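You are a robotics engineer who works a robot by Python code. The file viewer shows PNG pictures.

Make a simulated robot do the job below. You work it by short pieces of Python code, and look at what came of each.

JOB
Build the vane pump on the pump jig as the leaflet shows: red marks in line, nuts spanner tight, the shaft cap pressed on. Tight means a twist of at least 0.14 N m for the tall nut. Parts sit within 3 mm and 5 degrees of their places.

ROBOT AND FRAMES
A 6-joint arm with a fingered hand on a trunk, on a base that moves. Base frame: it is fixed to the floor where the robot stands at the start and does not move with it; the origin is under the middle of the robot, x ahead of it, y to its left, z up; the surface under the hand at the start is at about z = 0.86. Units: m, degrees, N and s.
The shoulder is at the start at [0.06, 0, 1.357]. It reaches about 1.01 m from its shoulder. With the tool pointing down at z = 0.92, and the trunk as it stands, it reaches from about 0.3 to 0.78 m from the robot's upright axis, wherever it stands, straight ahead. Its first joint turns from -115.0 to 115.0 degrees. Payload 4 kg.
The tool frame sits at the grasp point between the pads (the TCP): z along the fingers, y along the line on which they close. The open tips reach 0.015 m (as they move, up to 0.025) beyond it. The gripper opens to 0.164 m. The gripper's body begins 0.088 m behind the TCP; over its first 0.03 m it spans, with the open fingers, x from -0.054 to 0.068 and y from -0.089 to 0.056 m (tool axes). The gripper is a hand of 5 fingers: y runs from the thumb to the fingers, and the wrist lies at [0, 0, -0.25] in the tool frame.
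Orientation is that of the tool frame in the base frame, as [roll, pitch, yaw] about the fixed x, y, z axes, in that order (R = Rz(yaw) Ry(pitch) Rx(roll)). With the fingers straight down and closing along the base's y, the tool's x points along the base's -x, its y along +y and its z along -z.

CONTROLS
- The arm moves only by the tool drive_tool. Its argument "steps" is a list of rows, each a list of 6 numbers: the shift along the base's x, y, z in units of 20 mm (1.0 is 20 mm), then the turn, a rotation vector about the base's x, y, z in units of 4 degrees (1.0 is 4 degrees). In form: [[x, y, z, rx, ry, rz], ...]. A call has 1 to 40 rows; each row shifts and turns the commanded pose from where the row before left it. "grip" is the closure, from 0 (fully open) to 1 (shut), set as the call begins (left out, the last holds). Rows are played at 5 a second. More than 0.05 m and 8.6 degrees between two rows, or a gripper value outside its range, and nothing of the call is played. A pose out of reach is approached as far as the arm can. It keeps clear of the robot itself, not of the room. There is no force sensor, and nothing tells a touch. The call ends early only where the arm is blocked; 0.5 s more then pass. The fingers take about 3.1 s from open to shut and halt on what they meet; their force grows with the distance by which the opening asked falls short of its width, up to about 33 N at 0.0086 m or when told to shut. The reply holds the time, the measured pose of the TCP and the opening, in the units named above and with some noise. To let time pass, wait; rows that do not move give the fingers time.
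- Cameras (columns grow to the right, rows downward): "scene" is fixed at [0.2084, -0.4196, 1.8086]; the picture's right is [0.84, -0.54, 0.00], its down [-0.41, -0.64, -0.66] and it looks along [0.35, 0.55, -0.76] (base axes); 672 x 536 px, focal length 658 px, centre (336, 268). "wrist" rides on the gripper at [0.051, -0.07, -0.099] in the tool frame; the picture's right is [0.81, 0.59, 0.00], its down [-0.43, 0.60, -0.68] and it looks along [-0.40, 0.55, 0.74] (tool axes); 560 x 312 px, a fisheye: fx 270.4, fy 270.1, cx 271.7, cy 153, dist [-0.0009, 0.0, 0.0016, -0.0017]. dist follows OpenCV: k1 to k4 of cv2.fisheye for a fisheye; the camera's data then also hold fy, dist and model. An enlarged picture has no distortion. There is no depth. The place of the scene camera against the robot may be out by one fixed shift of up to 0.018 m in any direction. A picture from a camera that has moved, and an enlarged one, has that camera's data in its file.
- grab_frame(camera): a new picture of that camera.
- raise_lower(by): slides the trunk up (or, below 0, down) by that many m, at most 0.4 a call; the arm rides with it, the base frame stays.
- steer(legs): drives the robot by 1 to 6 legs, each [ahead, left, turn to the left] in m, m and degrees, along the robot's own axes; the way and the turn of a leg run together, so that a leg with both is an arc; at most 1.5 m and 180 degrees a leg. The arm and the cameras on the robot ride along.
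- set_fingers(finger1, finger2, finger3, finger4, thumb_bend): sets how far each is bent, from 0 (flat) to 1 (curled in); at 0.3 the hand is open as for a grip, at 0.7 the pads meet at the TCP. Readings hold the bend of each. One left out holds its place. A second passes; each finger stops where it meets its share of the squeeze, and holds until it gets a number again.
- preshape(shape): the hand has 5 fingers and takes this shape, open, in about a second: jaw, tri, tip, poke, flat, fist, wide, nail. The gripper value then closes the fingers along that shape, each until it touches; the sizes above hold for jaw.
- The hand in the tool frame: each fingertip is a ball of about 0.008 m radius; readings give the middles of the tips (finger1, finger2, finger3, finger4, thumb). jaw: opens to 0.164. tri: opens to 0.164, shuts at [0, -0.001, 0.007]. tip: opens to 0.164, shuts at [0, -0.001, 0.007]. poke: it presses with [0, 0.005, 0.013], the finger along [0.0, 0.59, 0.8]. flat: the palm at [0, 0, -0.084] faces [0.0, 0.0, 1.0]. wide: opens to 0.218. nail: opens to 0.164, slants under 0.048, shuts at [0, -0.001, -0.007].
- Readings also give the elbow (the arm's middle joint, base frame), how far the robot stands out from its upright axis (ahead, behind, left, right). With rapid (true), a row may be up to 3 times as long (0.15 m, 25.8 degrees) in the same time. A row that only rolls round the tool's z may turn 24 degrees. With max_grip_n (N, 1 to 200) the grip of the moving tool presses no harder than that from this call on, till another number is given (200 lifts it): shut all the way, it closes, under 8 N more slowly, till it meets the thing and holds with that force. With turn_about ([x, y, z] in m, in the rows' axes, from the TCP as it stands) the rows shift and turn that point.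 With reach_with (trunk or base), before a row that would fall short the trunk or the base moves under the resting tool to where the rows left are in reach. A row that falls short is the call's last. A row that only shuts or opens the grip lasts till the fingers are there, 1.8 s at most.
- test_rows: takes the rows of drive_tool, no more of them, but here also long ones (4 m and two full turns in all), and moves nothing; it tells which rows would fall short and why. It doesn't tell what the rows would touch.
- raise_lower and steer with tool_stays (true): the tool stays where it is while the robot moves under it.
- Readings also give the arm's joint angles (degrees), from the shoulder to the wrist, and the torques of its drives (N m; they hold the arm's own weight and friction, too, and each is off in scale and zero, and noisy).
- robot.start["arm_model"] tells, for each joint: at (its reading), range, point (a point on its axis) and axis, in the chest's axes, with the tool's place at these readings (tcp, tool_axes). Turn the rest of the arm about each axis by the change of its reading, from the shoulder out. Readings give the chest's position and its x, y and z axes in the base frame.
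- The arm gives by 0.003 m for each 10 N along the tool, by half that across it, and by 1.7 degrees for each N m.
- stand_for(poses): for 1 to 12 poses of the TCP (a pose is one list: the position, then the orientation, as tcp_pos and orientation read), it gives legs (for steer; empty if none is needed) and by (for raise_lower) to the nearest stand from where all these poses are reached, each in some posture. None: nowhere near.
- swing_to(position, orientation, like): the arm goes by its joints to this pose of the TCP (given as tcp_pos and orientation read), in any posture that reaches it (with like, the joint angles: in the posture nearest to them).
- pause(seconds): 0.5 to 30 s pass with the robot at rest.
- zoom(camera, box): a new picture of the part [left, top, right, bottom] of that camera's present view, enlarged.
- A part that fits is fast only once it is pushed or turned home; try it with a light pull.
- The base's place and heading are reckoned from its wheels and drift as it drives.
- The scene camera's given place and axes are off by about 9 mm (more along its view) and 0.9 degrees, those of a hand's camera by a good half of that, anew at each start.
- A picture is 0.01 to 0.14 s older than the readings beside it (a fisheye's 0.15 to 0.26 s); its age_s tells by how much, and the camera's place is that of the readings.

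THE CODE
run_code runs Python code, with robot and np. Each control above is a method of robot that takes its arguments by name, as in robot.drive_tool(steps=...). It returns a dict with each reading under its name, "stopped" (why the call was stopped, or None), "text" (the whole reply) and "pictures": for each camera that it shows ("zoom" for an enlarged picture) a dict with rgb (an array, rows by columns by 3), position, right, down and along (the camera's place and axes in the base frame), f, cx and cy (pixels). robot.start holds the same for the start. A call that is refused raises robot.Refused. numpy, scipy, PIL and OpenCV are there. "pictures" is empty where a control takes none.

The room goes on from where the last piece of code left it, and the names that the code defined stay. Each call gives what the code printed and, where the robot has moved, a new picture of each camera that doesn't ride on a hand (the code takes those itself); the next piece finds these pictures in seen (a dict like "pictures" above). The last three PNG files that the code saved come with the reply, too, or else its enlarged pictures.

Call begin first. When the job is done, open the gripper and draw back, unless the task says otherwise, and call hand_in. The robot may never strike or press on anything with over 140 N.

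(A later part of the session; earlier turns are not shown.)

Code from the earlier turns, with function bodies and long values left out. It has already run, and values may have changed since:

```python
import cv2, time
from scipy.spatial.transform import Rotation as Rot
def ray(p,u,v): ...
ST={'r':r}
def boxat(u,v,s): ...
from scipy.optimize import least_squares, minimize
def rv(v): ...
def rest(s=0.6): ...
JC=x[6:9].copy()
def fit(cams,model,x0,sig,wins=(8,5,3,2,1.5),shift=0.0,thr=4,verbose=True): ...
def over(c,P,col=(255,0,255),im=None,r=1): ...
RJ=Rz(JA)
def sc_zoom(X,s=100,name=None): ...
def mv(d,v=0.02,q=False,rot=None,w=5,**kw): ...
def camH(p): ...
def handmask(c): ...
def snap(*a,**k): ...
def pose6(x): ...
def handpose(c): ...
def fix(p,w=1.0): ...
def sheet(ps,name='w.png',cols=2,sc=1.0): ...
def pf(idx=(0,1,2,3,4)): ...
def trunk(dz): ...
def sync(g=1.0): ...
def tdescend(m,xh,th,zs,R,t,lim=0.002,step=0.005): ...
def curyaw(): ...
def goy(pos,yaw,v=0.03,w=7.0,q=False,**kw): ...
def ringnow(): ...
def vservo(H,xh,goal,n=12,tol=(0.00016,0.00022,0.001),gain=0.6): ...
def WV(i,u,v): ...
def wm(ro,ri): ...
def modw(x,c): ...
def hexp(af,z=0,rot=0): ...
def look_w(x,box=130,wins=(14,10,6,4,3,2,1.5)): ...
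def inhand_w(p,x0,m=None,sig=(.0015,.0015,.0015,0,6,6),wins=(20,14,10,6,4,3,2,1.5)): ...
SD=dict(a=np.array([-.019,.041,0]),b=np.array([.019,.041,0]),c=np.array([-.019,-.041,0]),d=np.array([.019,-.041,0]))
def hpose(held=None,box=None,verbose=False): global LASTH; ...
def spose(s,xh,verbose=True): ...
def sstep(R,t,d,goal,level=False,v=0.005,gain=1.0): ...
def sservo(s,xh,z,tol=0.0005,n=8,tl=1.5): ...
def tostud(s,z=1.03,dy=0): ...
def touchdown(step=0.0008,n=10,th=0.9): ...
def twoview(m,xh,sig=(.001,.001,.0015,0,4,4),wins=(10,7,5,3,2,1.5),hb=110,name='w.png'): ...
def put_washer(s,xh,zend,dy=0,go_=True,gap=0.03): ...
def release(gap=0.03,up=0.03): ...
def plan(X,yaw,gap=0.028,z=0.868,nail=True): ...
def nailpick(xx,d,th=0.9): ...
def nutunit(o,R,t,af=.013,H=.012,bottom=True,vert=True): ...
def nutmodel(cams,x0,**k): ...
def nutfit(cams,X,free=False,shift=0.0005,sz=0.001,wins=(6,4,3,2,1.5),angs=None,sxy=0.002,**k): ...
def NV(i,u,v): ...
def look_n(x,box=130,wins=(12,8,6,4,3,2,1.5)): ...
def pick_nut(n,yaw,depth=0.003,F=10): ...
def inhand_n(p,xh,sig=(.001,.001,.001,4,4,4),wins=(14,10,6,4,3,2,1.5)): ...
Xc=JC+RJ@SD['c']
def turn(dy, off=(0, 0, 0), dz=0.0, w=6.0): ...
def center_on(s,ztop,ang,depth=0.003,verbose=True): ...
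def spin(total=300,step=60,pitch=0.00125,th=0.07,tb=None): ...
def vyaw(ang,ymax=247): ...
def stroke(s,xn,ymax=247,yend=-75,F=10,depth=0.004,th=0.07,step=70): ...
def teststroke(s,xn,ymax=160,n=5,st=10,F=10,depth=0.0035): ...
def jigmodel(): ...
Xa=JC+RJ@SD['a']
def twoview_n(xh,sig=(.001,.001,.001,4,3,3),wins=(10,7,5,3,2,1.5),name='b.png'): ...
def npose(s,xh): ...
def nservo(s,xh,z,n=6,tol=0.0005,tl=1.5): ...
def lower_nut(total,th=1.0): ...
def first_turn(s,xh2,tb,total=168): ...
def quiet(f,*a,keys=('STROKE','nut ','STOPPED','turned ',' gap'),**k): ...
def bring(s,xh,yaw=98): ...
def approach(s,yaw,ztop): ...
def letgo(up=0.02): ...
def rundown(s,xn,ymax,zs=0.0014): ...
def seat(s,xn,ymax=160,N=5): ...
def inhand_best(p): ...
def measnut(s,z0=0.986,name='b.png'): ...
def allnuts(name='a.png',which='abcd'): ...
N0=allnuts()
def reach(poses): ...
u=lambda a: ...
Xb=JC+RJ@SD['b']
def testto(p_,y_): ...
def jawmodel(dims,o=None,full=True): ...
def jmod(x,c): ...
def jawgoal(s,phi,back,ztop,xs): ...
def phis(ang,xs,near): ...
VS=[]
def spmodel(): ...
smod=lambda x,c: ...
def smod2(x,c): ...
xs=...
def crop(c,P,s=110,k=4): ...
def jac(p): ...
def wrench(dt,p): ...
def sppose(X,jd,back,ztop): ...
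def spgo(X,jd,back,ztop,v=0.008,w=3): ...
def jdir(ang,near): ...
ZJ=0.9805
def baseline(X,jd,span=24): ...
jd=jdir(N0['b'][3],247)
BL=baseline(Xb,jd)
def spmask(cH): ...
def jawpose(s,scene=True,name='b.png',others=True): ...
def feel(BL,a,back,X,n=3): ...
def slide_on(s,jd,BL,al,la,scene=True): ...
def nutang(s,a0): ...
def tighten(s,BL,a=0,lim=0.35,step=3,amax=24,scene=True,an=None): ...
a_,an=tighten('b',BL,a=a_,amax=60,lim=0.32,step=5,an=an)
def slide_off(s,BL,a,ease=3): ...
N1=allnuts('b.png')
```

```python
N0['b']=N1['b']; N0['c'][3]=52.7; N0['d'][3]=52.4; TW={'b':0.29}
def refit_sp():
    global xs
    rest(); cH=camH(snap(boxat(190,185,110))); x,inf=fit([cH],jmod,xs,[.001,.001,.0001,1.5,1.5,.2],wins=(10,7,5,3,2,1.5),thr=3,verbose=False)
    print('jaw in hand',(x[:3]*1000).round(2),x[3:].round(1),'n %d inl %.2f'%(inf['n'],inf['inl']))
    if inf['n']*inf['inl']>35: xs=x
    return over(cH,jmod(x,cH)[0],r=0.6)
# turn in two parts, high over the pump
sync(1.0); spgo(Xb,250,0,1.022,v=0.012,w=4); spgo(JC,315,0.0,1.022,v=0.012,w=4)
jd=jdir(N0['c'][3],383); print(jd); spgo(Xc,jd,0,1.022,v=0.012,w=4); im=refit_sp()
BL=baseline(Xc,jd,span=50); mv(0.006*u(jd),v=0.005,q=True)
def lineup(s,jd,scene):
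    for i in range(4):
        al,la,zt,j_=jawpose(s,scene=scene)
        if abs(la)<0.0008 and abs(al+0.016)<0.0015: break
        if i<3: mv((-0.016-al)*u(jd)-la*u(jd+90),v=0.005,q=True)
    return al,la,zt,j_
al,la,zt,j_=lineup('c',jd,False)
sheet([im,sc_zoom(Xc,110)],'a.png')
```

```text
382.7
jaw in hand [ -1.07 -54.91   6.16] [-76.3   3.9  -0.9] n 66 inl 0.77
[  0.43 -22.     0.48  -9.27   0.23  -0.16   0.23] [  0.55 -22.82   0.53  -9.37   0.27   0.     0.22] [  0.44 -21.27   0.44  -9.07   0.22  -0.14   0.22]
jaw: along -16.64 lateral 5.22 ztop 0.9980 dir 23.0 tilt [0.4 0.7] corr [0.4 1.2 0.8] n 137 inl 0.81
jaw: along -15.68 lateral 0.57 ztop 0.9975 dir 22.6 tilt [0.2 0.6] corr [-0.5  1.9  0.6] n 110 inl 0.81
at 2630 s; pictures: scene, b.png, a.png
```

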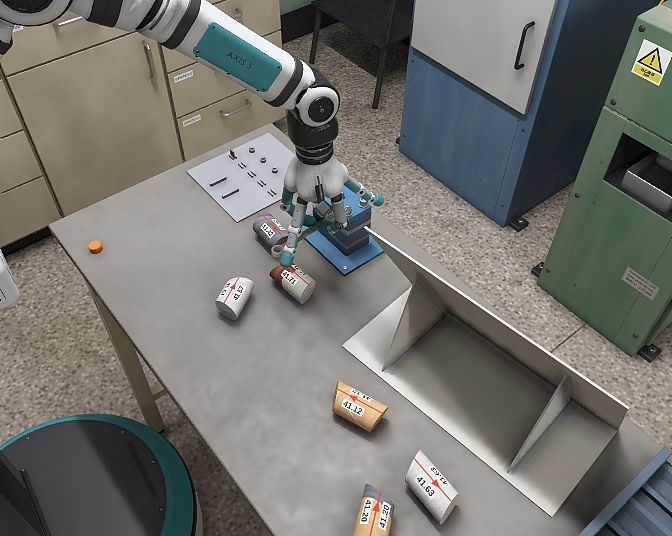

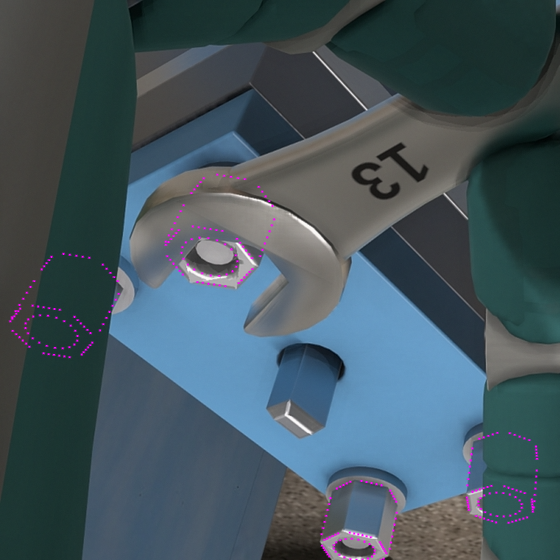

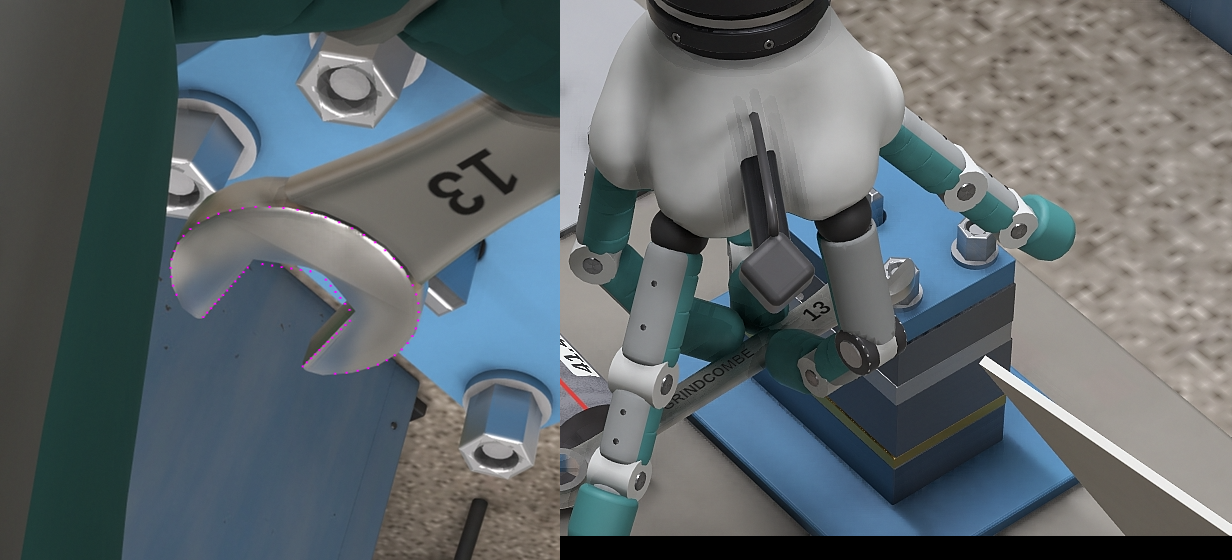

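```python
def engage(s,jd,BL,zt,scene):
    X=JC+RJ@SD[s]; ST['dz']=zt-ZJ; trunk(-ST['dz']/2); trunk(-ST['dz']/2); w,dt=feel(BL,0,0.016,X); print(w.round(2),dt.round(2)); pf()
    al,la,zt,j_=jawpose(s,scene=scene,name='a.png')
    if abs(la)<0.0015 and abs(zt-ZJ)<0.0018 and np.linalg.norm(w[:3])<2: return slide_on(s,jd,BL,al,la,scene)
al,la,zt,j_=engage('c',jd,BL,zt,False)
```

```text
[-0.2  -0.05  0.27 -0.    0.   -0.01] [ 0.06 -0.11 -0.   -0.04 -0.01  0.04  0.01]
bend [0.12, 0.73, 0.73, 0.09, 0.61] [104.6 -34.   -3.6] [ 9.7 10.8 -8.2] [-9.2 10.  -8.4] [-108.1  -35.2   -7.2] [ -0.4 -13.4  -8.4]
jaw: along -17.18 lateral -0.11 ztop 0.9813 dir 22.7 tilt [0.2 0.5] corr [-0.5  1.   0.1] n 65 inl 0.92
  back 14.2  F along -0.2 lateral -0.3 down -0.1  Mz 0.04
  back 11.2  F along -0.2 lateral -0.2 down -0.5  Mz -0.01
  back 8.2  F along -0.2 lateral -0.3 down -0.1  Mz 0.03
  back 5.2  F along -0.2 lateral -0.3 down -0.3  Mz -0.00
  back 2.2  F along -0.2 lateral 0.1 down -0.1  Mz -0.01
  back 0.0  F along 3.2 lateral -0.3 down 0.3  Mz 0.03
jaw: along -0.43 lateral 0.21 ztop 0.9805 dir 22.7 tilt [0.3 0.4] corr [0.7 0.7 1.2] n 58 inl 0.83
at 2644 s; pictures: scene, a.png, b.png
```

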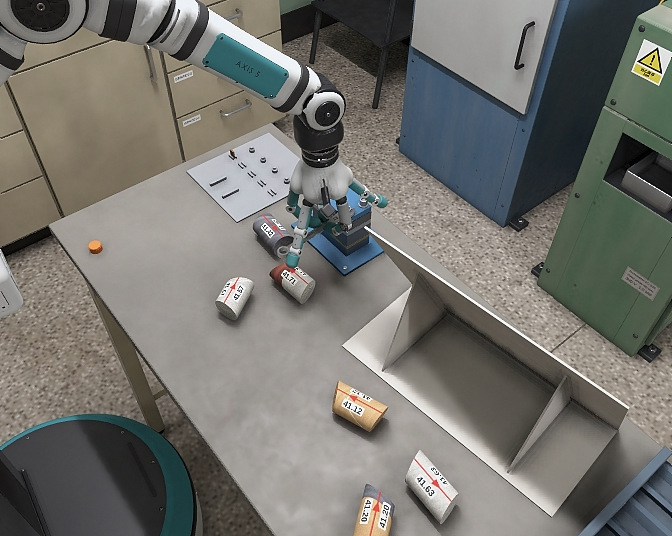

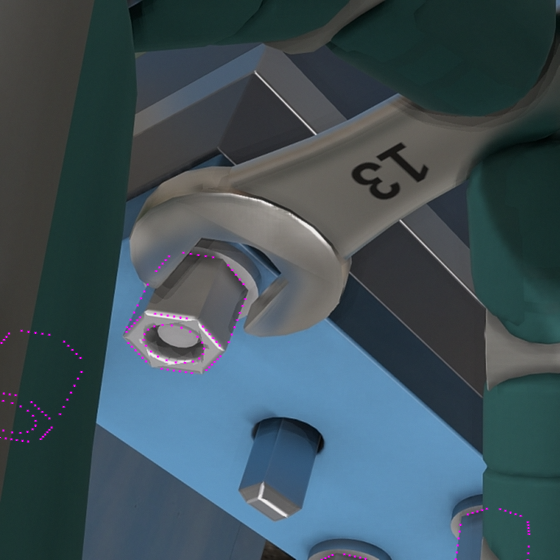

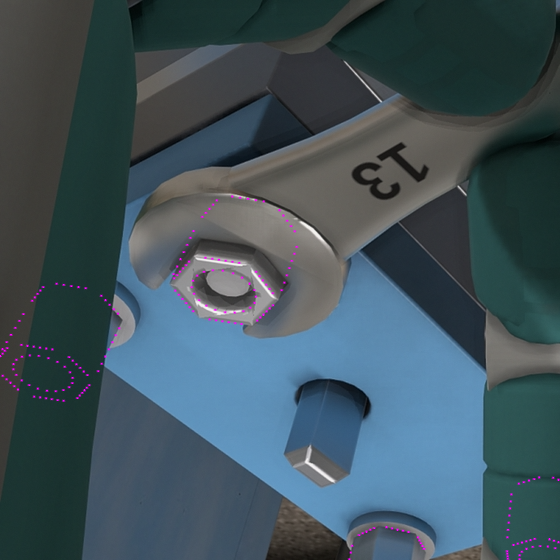

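```python
a_,an=tighten('c',BL,amax=60,lim=0.275,step=5,scene=False)
sheet([snap(boxat(230,170,200)),sc_zoom(Xc,110)],'b.png')
```

```text
turn  5.0 nut 52.7  twist 0.09  F along 4.6 lateral 1.0 down -0.1  J7 -0.01 [ 10.4  12.   -8.1   9.4  -0.4 -13.4]
turn 10.0 nut 52.7  twist 0.16  F along 3.9 lateral 1.9 down 0.9  J7 0.01 [ 10.    9.9  -8.7  10.5  -0.4 -13.4]
turn 15.0 nut 52.7  twist 0.17  F along 2.5 lateral 2.6 down 0.8  J7 0.00 [ 10.    9.9  -8.4   9.9  -0.4 -13.4]
turn 20.0 nut 52.7  twist 0.20  F along 3.2 lateral 2.8 down 1.2  J7 0.00 [ 10.    9.9  -8.4   9.9  -0.4 -13.4]
turn 25.0 nut 52.7  twist 0.20  F along 2.4 lateral 2.8 down 1.2  J7 0.01 [ 10.    9.9  -8.4   9.9  -0.4 -13.4]
turn 30.0 nut 52.7  twist 0.21  F along 5.3 lateral 3.3 down 0.9  J7 -0.02 [ 10.    9.9  -8.4   9.9  -0.1 -15.2]
turn 35.0 nut 52.7  twist 0.21  F along 3.8 lateral 3.0 down 0.6  J7 0.01 [ 10.    9.9  -8.4   9.9  -0.1 -15.2]
turn 40.0 nut 52.7  twist 0.26  F along 3.3 lateral 3.8 down 0.7  J7 0.02 [ 10.    9.9  -8.4   9.9  -0.1 -15.2]
turn 45.0 nut 52.7  twist 0.25  F along 5.0 lateral 3.9 down 1.0  J7 -0.01 [ 10.    9.9  -8.4   9.9  -0.1 -15.2]
turn 50.0 nut 52.7  twist 0.31  F along 4.8 lateral 4.5 down 0.6  J7 0.01 [ 10.    9.9  -8.4   9.9  -0.1 -15. ]
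at 2670 s; pictures: scene, a.png, b.png
```

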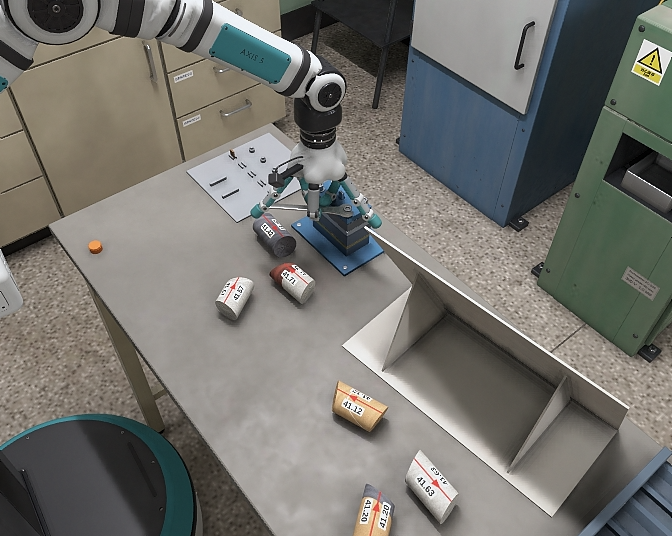

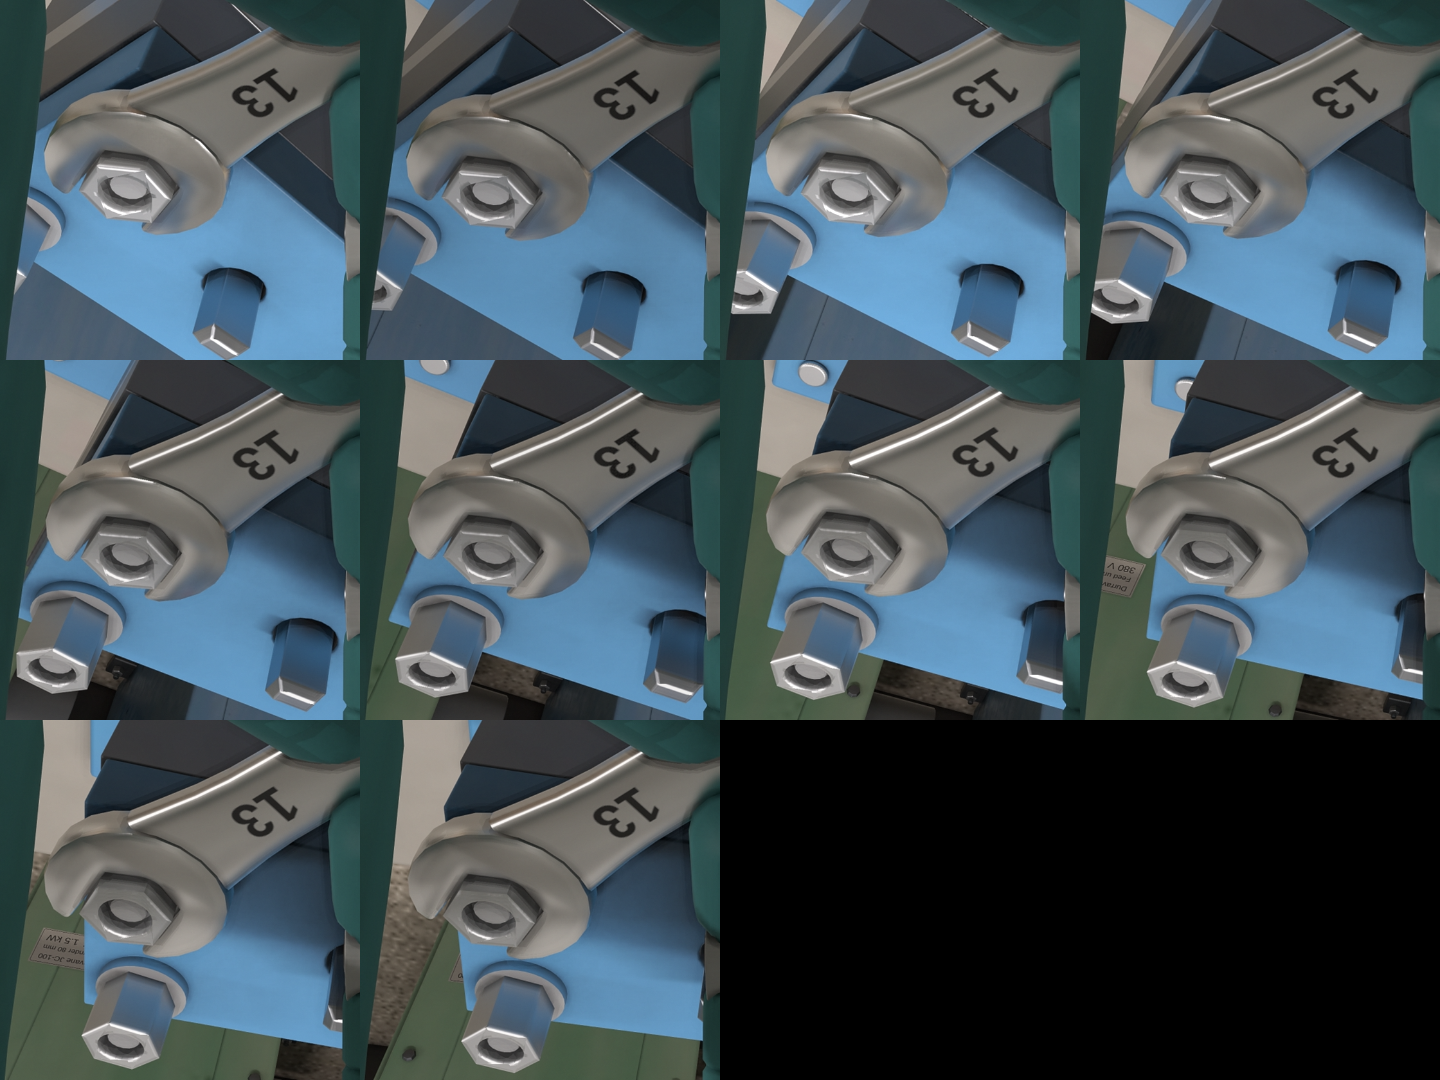

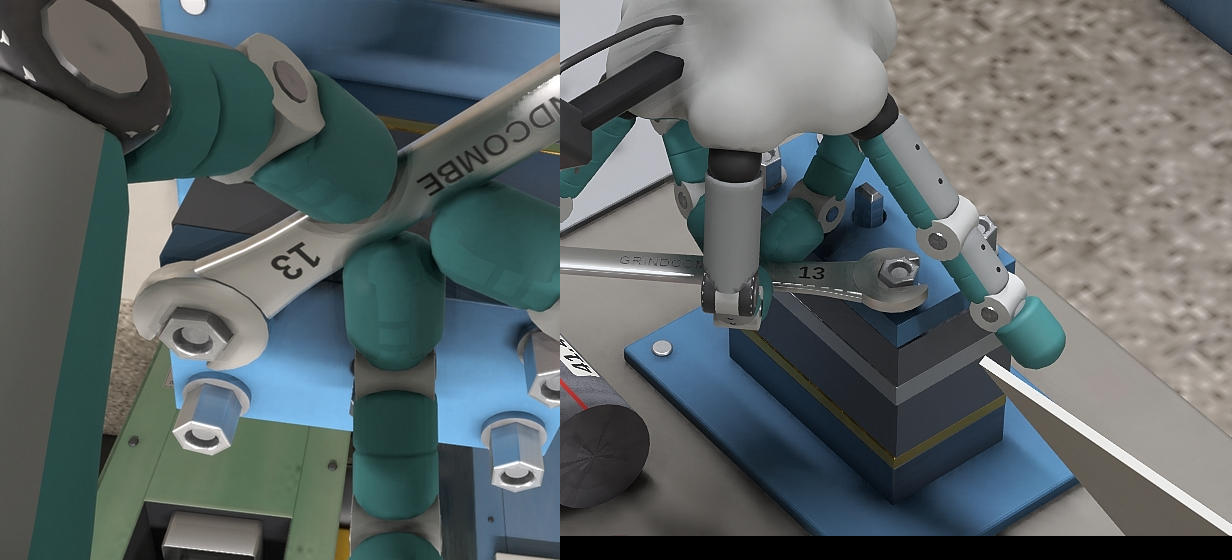

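```python
pw=camH(snap(boxat(230,170,200)))
aa=slide_off('c',BL,a_); TW['c']=0.29
o,d_=ray(pw,290,80)
for yy in (0.007,0.009,0.011): print('thumb hub',(o+d_*(yy-o[1])/d_[1]).round(4))
o,d_=ray(VS[1],(965-600)/0.893,243/0.893)
for yy in (0.007,0.009,0.011): print('thumb hub scene',(o+d_*(yy-o[1])/d_[1]).round(4))
sync(1.0); spgo(Xc,320,0,1.022,v=0.012,w=4)
jd=jdir(N0['a'][3],304); print(jd); spgo(Xa,jd,0,1.022,v=0.012,w=4); im=refit_sp()
N1=allnuts('a.png','bcd')
```

```text
ease to 48.5 twist 0.15
 ease to 47.0 twist 0.09
 ease to 45.5 twist 0.01
 back [-1.26  0.77 -0.29  0.   -0.   -0.01]
 back [-0.71  0.87 -0.22 -0.01  0.01 -0.02]
bend [0.12, 0.73, 0.72, 0.09, 0.61] [104.6 -34.   -3.6] [ 9.3 10.2 -7.8] [-9.  12.6 -6.6] [-108.1  -35.2   -7.2] [ -1.  -13.8  -7.8]
thumb hub [-0.0349  0.007   0.0101]
thumb hub [-0.0362  0.009   0.0141]
thumb hub [-0.0376  0.011   0.0181]
thumb hub scene [-0.039   0.007   0.0226]
thumb hub scene [-0.0421  0.009   0.0257]
thumb hub scene [-0.0451  0.011   0.0288]
304.21136120994095
jaw in hand [ -1.05 -54.1    6.13] [-77.5   2.7  -0.8] n 20 inl 0.75
nut b [-0.1   0.07  1.65] ang 45.1 n 58 inl 0.76
nut c [ 0.13 -0.05  1.97] ang 10.4 n 77 inl 0.69
nut d [ 0.08 -0.02  1.66] ang 56.5 n 83 inl 0.63
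at 2686 s; pictures: scene, a.png
```

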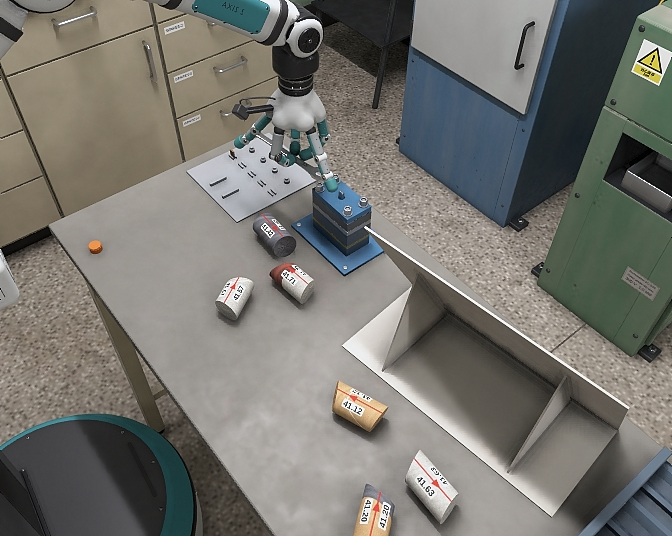

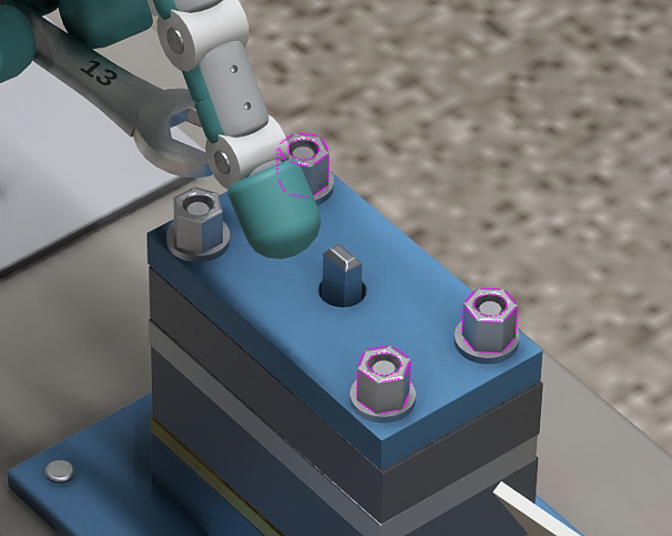

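```python
N0['c']=N1['c']
BL=baseline(Xa,jd,span=36); im2=refit_sp(); mv(0.006*u(jd),v=0.005,q=True)
al,la,zt,j_=lineup('a',jd,False)
sheet([im,im2],'a.png')
```

```text
[  0.51 -23.13   0.43  -9.36   0.34   0.01   0.23] [  0.47 -24.86   0.49  -9.86   0.4    0.02   0.22] [  0.57 -22.78   0.5   -9.37   0.32   0.05   0.22]
jaw in hand [ -0.19 -55.57   6.2 ] [-77.8   0.6  -0.9] n 20 inl 0.60
jaw: along -17.19 lateral 1.12 ztop 0.9993 dir 304.6 tilt [ 0.  -0.1] corr [-0.1  1.2  1.6] n 92 inl 0.90
jaw: along -16.05 lateral -0.23 ztop 1.0000 dir 304.6 tilt [ 0.1 -0.1] corr [-0.   2.1  0.4] n 94 inl 0.87
at 2706 s; pictures: scene, b.png, a.png
```

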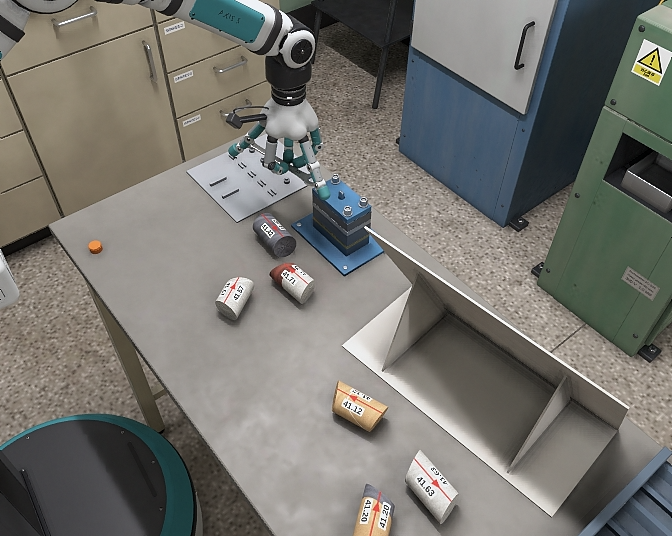

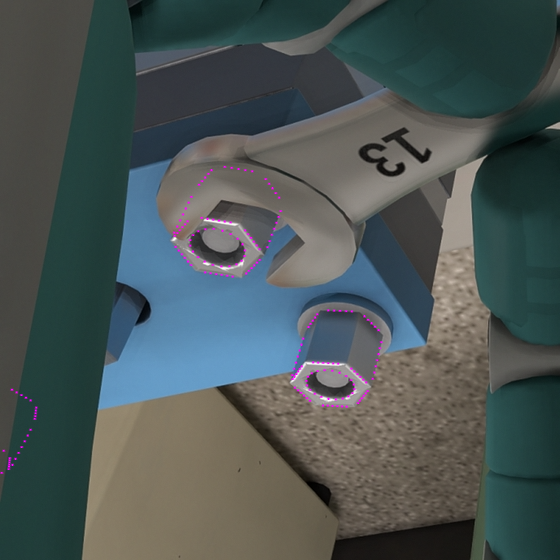

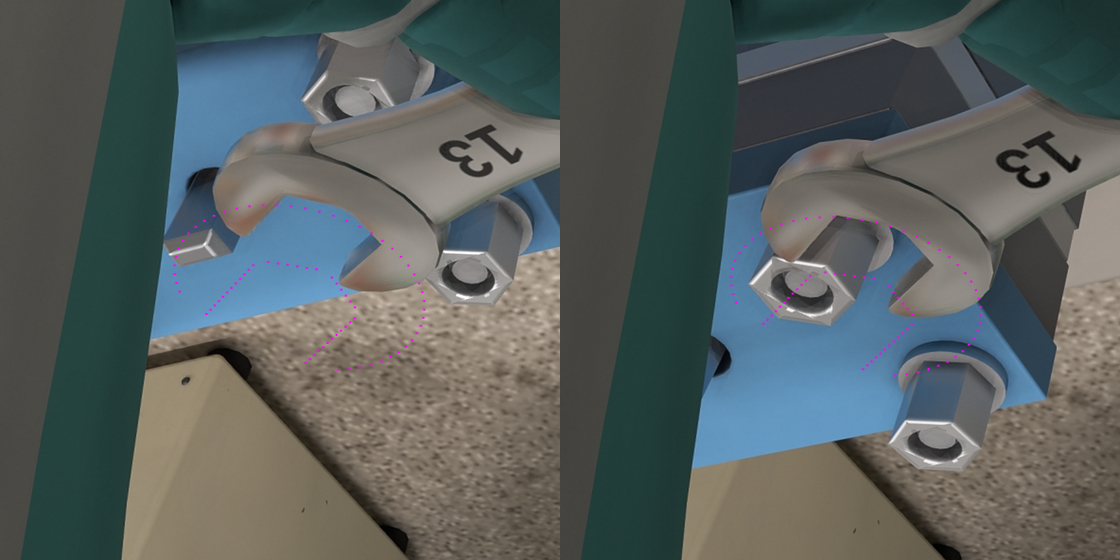

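```python
mv(-0.015*u(jd),v=0.005,q=True); mv([0,0,0.02],v=0.008,q=True); rest(); pf()
xs_old=xs.copy()
def spviews(yaws=(145,185,60),P=(0.64,0.42,1.02)):
    VS=[]
    for y_ in yaws:
        goy(P,y_,v=0.012,w=4,q=True); rest(); RH,pH=handpose(fix(snap()))
        z=sc_zoom(pH+RH@np.array([0,0.015,0]),120); z['hand']=cv2.erode(handmask(z),np.ones((5,5)))
        VS.append(dict(z,position=RH.T@(z['position']-pH),right=RH.T@z['right'],down=RH.T@z['down'],along=RH.T@z['along']))
    return VS,camH(snap(boxat(195,175,110)))
VS,wv1=spviews()
def pitched(x,ang):
    R0,t0=pose6(x); Rr=rv(np.radians([ang,0,0])); c0=np.array([0,0,0.004]); R1=Rr@R0; t1=c0+Rr@(t0-c0)
    o=least_squares(lambda y:Rot.from_matrix(pose6(np.r_[0,0,0,y])[0].T@R1).as_rotvec(),x[3:]); return np.r_[t1,o.x]
cams=[dict(VS[0],part='jaw'),dict(VS[1],part='ring'),dict(VS[2],part='jaw'),dict(wv1,part='jaw',sh=1e-5)]
best=None
for ang in range(6,22,2):
    x,inf=fit2(cams,smod2,pitched(xs_old,ang),[.002,.002,.002,2,3,2],wins=(10,7,5,3,2,1.5),shift=0.0008,thr=3,verbose=False); sc=inf['n']*inf['inl']; print(ang,round(sc),(x[:3]*1000).round(1),x[3:].round(1))
    if best is None or sc>best[0]: best=(sc,x,inf)
_,x,inf=best
sheet([over(c,smod2(x,c)[0],r=0.5) for c in inf['cams']],'b.png',cols=2)
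```

```text
bend [0.12, 0.73, 0.72, 0.09, 0.61] [104.6 -34.   -3.6] [ 9.3 10.2 -7.8] [-9.  12.6 -6.6] [-108.1  -35.2   -7.2] [ -1.  -13.8  -7.8]
6 194 [ -1.5 -53.3  -0.5] [-74.9   2.6   7.3]
8 210 [ -0.7 -53.7  -1.7] [-74.4   3.2   7.7]
10 118 [  0.1 -55.5  -3. ] [-77.4   3.3   6. ]
12 103 [ -1.8 -53.9  -4. ] [-72.5   5.3  13.2]
14 87 [ -1.6 -51.6  -5.3] [-73.7   6.5  13.4]
16 101 [ -2.5 -50.1  -6.5] [-73.1   3.6  15.2]
18 61 [ -1.4 -52.7  -9.2] [-74.    2.8  15.4]
20 61 [ -0.6 -52.9 -12.9] [-73.2   1.9  17. ]
at 2722 s; pictures: scene, b.png
```

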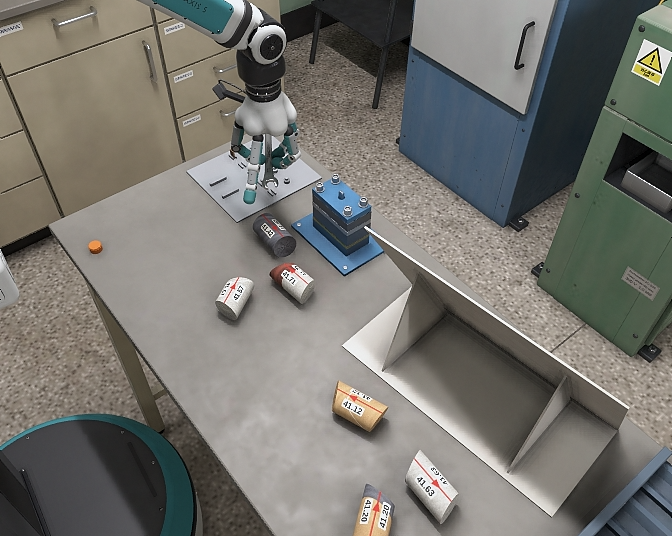

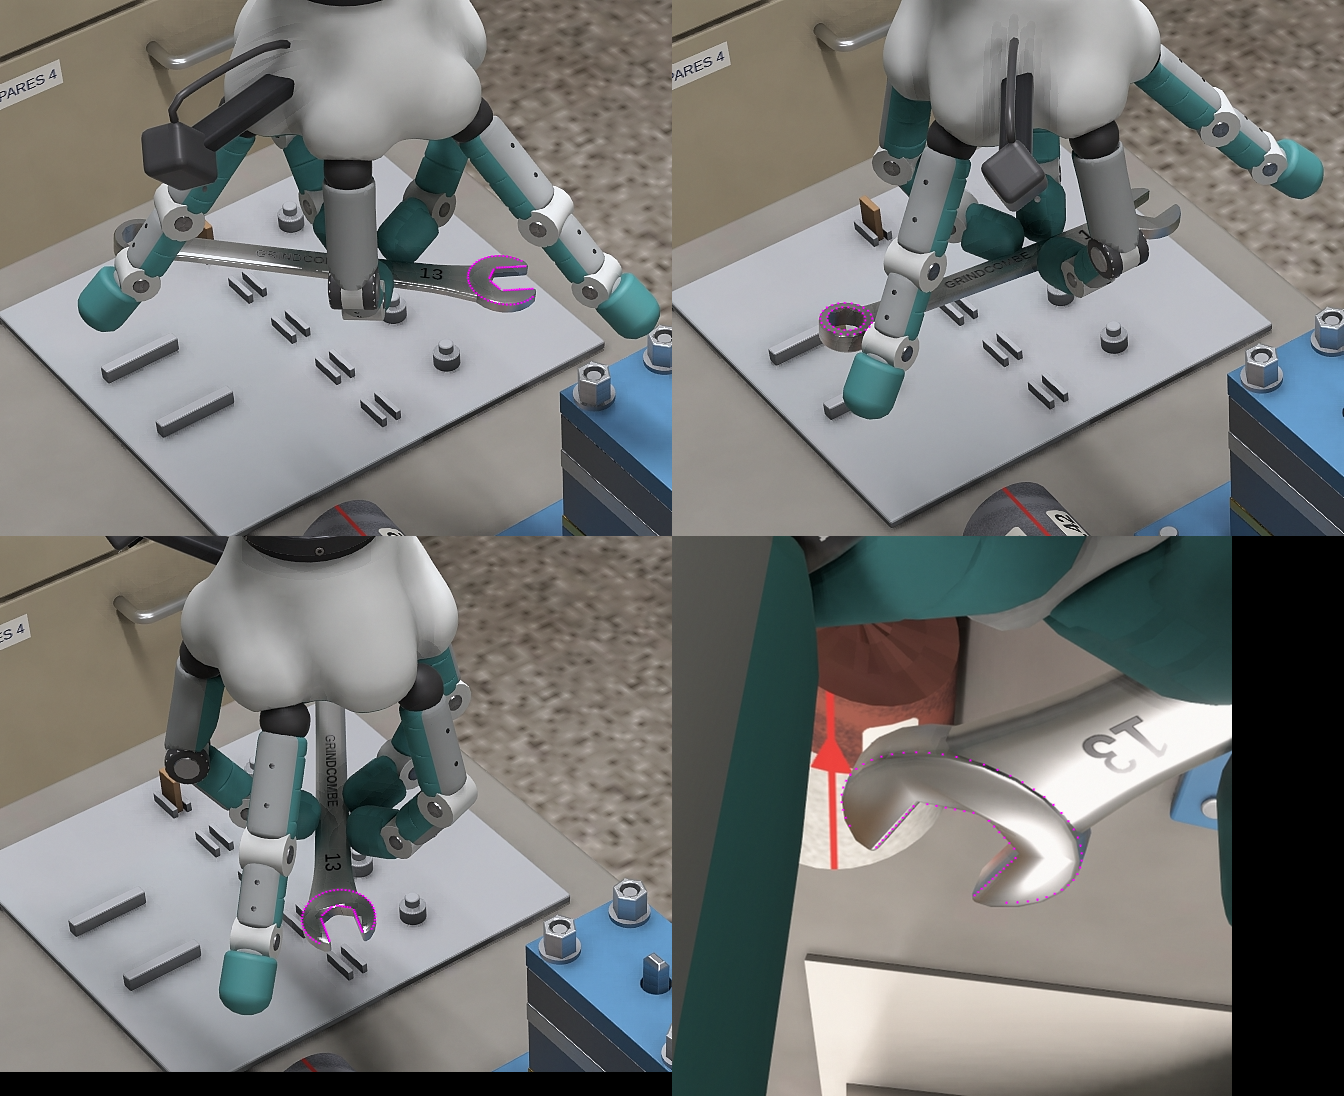

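```python
best=None
for dy in (-0.0535,-0.0545,-0.0555):
  for dz in (-0.001,-0.002):
    for dx in (-0.0005,-0.0015):
      x,inf=fit2(cams,smod2,np.array([dx,dy,dz,-75,3,7.7]),[.001,.001,.001,2,2,2],wins=(7,5,3,2,1.5),shift=0.0008,thr=3,verbose=False); sc=inf['n']*inf['inl']; print(round(sc),(x[:3]*1000).round(1),x[3:].round(1))
      if best is None or sc>best[0]: best=(sc,x,inf)
_,x,inf=best; xs=x
sheet([crop(c,smod2(x,c)[0]) for c in inf['cams'][:3]]+[over(inf['cams'][3],smod2(x,cams[3])[0],r=0.7)],'b.png',cols=4)
```

```text
196 [ -0.3 -54.1  -1.9] [-74.4   1.8   7.7]
213 [ -0.8 -53.7  -1.7] [-74.4   3.2   7.7]
210 [ -0.7 -53.7  -1.7] [-74.4   3.2   7.7]
213 [ -0.8 -53.7  -1.7] [-74.4   3.2   7.7]
201 [ -0.2 -54.3  -2.1] [-74.5   1.7   7.8]
195 [ -1.5 -53.4  -0.6] [-74.9   2.6   7.3]
197 [ -0.1 -54.5  -2.4] [-74.3   1.6   7.9]
205 [ -1.8 -52.5  -0.2] [-74.5   3.5   7.2]
192 [ -1.1 -54.4  -1.1] [-74.8   2.6   7. ]
190 [ -1.1 -54.4  -1. ] [-74.8   2.5   7. ]
194 [ -1.4 -53.6  -0.8] [-75.1   2.7   7.3]
194 [ -1.4 -53.5  -0.7] [-74.9   2.6   7.3]
at 2722 s; pictures: b.png
```

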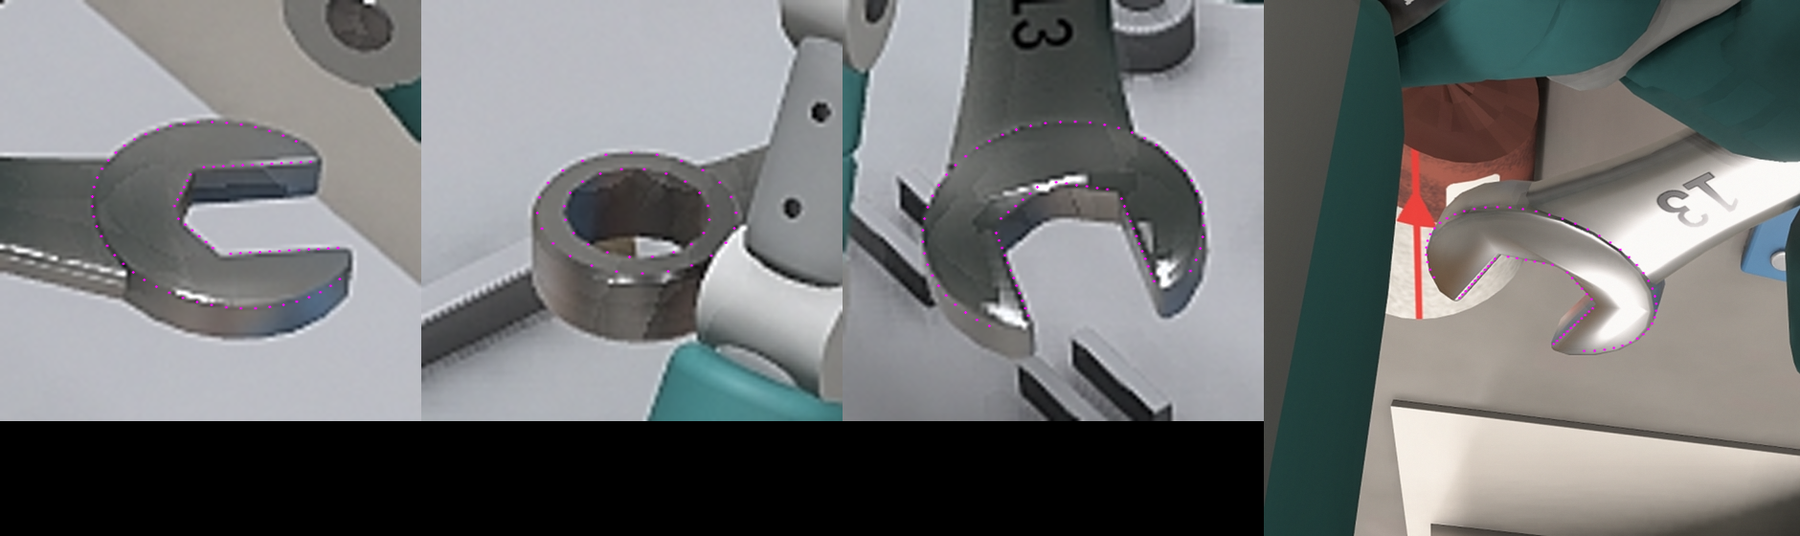

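```python
def slide_off(s,BL,a):
    X=JC+RJ@SD[s]
    for i in range(4):
        turn(1.5,off=xs[:3],w=1.5); a-=1.5; w,dt=feel(BL,a,0,X,3); print(' ease to %.1f twist %.2f'%(a,-w[5]))
        if -w[5]<0.05: break
    for i in range(4):
        j=jd-a; Fl=w[:3]@u(j+90); mv(-0.004*u(j)-np.clip(0.0004*Fl,-0.0006,0.0006)*u(j+90),v=0.003,q=True); w,dt=feel(BL,a,0.004*(i+1),X,2); print(' back',w.round(2))
    trunk(ST['dz']); ST['dz']=0; mv([0,0,0.015],v=0.008,q=True); rest(); pf(); return a
N1=allnuts('a.png')
jd=jdir(34.2,364); print(jd); sync(1.0); spgo(Xa,305,0.02,1.022,v=0.012,w=4); spgo(Xa,jd,0,1.022,v=0.012,w=4); im=refit_sp()
BL=baseline(Xa,jd,span=55); mv(0.006*u(jd),v=0.005,q=True)
al,la,zt,j_=lineup('a',jd,False)
sheet([im,sc_zoom(Xa,110)],'a.png')
```

```text
nut a [-0.04  0.05  1.74] ang 34.2 n 84 inl 0.73
nut b [-0.06  0.07  1.6 ] ang 42.9 n 81 inl 0.73
nut c [ 0.12 -0.05  1.99] ang 10.3 n 78 inl 0.71
nut d [ 0.08 -0.02  1.59] ang 57.9 n 82 inl 0.63
364.2
jaw in hand [ -0.33 -54.3   -1.77] [-74.3   3.8   7.5] n 55 inl 0.62
[  0.5  -20.34   0.41  -8.76   0.27  -0.28   0.23] [  0.5  -22.31   0.52  -9.21   0.18  -0.09   0.2 ] [  0.57 -19.16   0.49  -8.59   0.27  -0.31   0.24]
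jaw: along -15.49 lateral 3.03 ztop 0.9970 dir 4.3 tilt [0.3 0.1] corr [1.6 1.  1.2] n 58 inl 0.84
jaw: along -18.27 lateral -0.86 ztop 0.9977 dir 4.2 tilt [-0.2 -0. ] corr [-0.3  0.3  0.9] n 76 inl 0.74
jaw: along -15.42 lateral 0.17 ztop 0.9973 dir 4.2 tilt [-0.2 -0.1] corr [-0.8  1.2  0.3] n 71 inl 0.75
at 2752 s; pictures: scene, b.png, a.png
```

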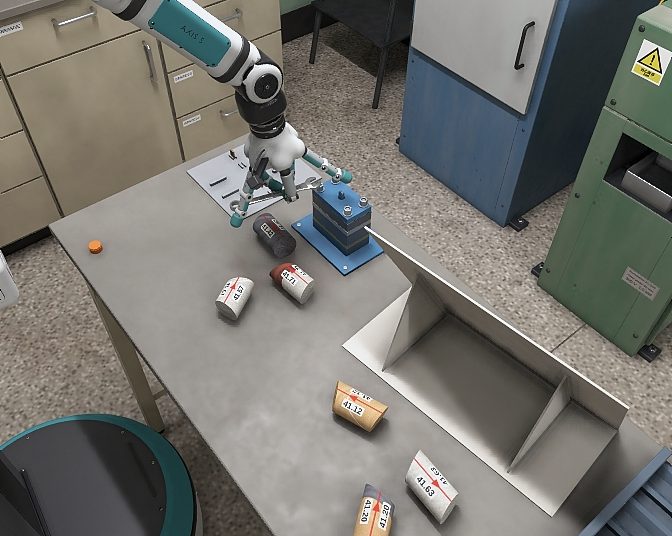

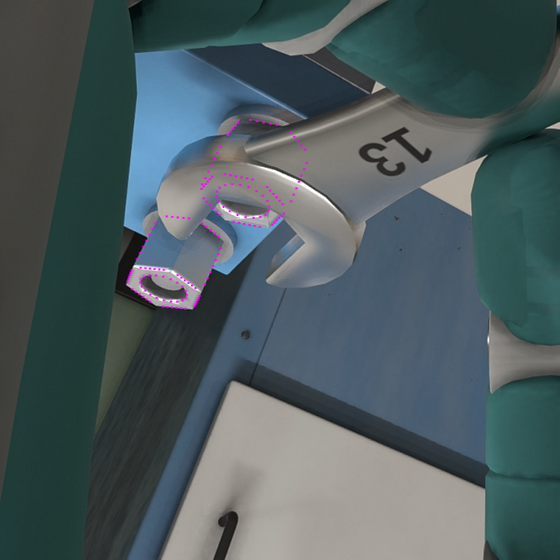

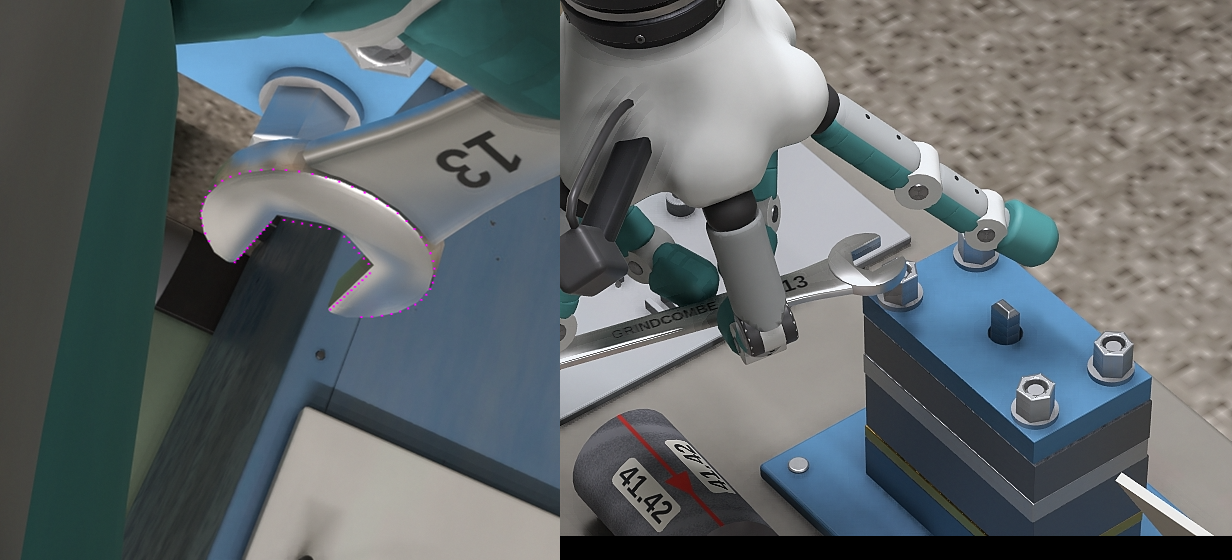

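```python
al,la,zt,j_=lineup('a',jd,True)
al,la,zt,j_=engage('a',jd,BL,zt,True)
```

```text
jaw: along -13.63 lateral 0.28 ztop 0.9969 dir 4.4 tilt [ 0.2 -0.1] corr [0.9 1.2 0.4] n 148 inl 0.66
jaw: along -16.44 lateral 0.45 ztop 0.9963 dir 4.2 tilt [-0.  -0.2] corr [ 2.5  0.6 -0.3] n 142 inl 0.68
[ 0.15  0.02 -0.07  0.01 -0.01  0.02] [-0.03 -0.02  0.09 -0.02  0.   -0.04 -0.02]
bend [0.12, 0.73, 0.72, 0.09, 0.61] [104.6 -34.   -3.6] [ 9.3 10.2 -7.8] [-9.  12.6 -6.6] [-108.1  -35.2   -7.2] [ -1.  -13.8  -7.8]
jaw: along -16.56 lateral 0.41 ztop 0.9806 dir 4.0 tilt [-0.1  0. ] corr [1.3 0.9 0.6] n 168 inl 0.70
  back 13.6  F along 0.1 lateral -0.1 down 0.3  Mz -0.00
  back 10.6  F along 0.1 lateral 0.3 down 0.2  Mz -0.01
  back 7.6  F along 0.1 lateral 0.0 down 0.0  Mz 0.01
  back 4.6  F along 0.2 lateral -0.4 down 0.1  Mz 0.02
  back 1.6  F along 0.1 lateral -0.1 down 0.1  Mz 0.02
  back 0.0  F along 2.6 lateral -0.5 down 0.5  Mz 0.04
jaw: along -0.96 lateral 0.13 ztop 0.9802 dir 4.1 tilt [-0.2 -0.1] corr [ 0.7  0.3 -0. ] n 163 inl 0.67
at 2767 s; pictures: scene, a.png, b.png
```

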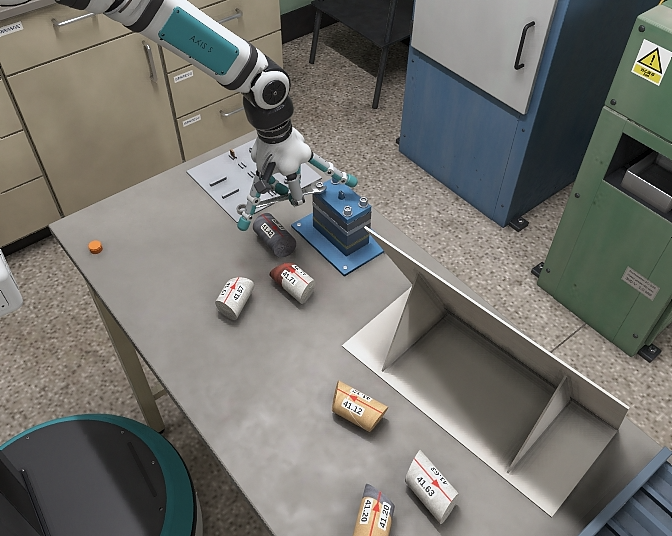

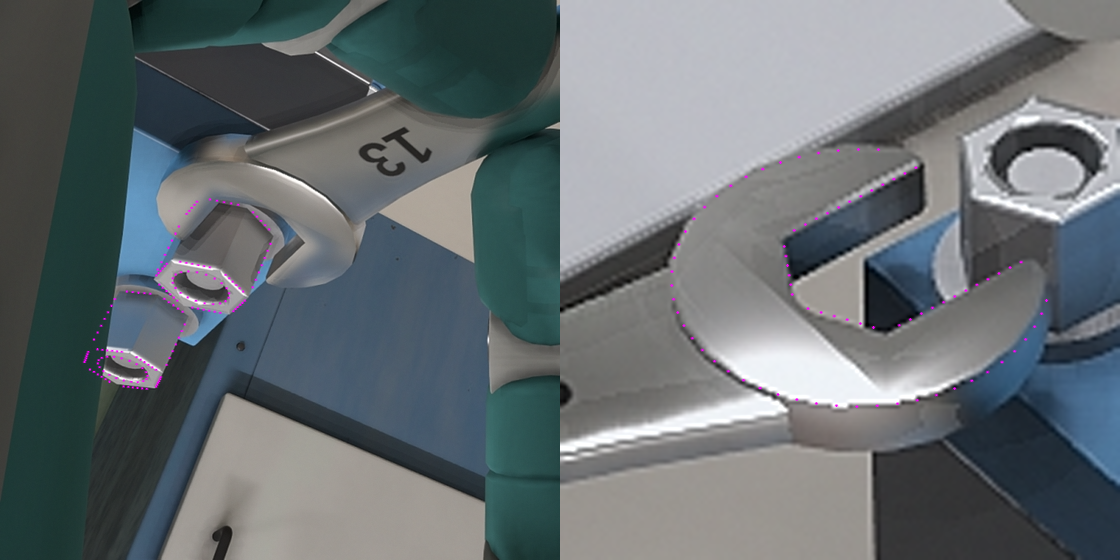

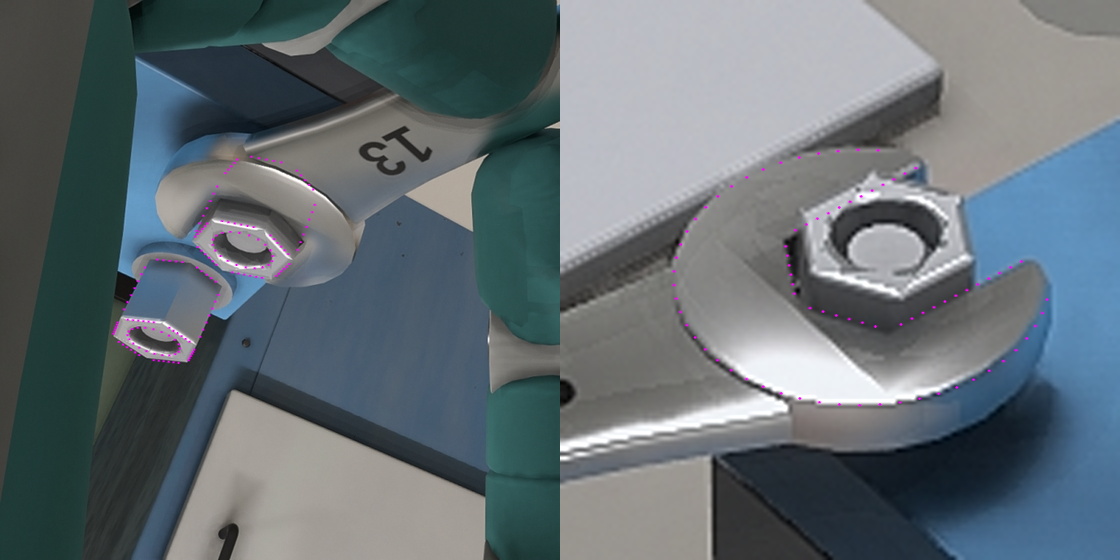

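```python
a_,an=tighten('a',BL,amax=70,lim=0.275,step=5,scene=False)
sheet([snap(boxat(230,170,200)),sc_zoom(Xa,110)],'b.png')
```

```text
turn  5.0 nut 34.2  twist 0.12  F along 2.8 lateral 1.1 down 0.6  J7 0.03 [ 10.   11.7  -7.6  12.2  -1.  -13.8]
turn 10.0 nut 34.2  twist 0.20  F along 2.0 lateral 2.1 down 0.3  J7 0.06 [ 10.3  11.3  -7.6  12.2  -1.  -13.8]
turn 15.0 nut 34.2  twist 0.15  F along 3.2 lateral 2.1 down 1.4  J7 -0.00 [ 10.3  11.3  -7.6  12.2  -1.  -13.8]
turn 20.0 nut 34.2  twist 0.19  F along 2.7 lateral 2.4 down 0.5  J7 0.02 [ 10.1  10.5  -7.6  12.2  -1.  -13.8]
turn 25.0 nut 34.2  twist 0.22  F along 1.8 lateral 2.6 down 1.1  J7 0.05 [ 10.1  10.5  -7.6  12.2  -1.  -13.8]
turn 30.0 nut 34.2  twist 0.22  F along 2.3 lateral 2.9 down 0.5  J7 0.04 [ 10.1  10.5  -7.6  12.2  -0.2 -14.6]
turn 35.0 nut 34.2  twist 0.24  F along 1.3 lateral 2.8 down 1.2  J7 0.07 [ 10.1  10.5  -7.6  12.2  -0.2 -14.6]
turn 40.0 nut 34.2  twist 0.25  F along 2.7 lateral 3.1 down -0.0  J7 0.05 [ 10.1  10.5  -7.6  12.2  -0.2 -14.6]
turn 45.0 nut 34.2  twist 0.27  F along 2.6 lateral 3.1 down 0.5  J7 0.06 [ 10.1  10.5  -7.6  12.2  -0.2 -14.6]
turn 50.0 nut 34.2  twist 0.24  F along 3.3 lateral 2.6 down -0.2  J7 0.07 [ 10.6   9.9  -7.6  12.2  -0.2 -14.6]
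turn 55.0 nut 34.2  twist 0.30  F along 3.0 lateral 3.8 down 0.1  J7 0.07 [ 10.6   9.9  -7.6  12.2  -0.2 -14.6]
at 2796 s; pictures: scene, a.png, b.png
```

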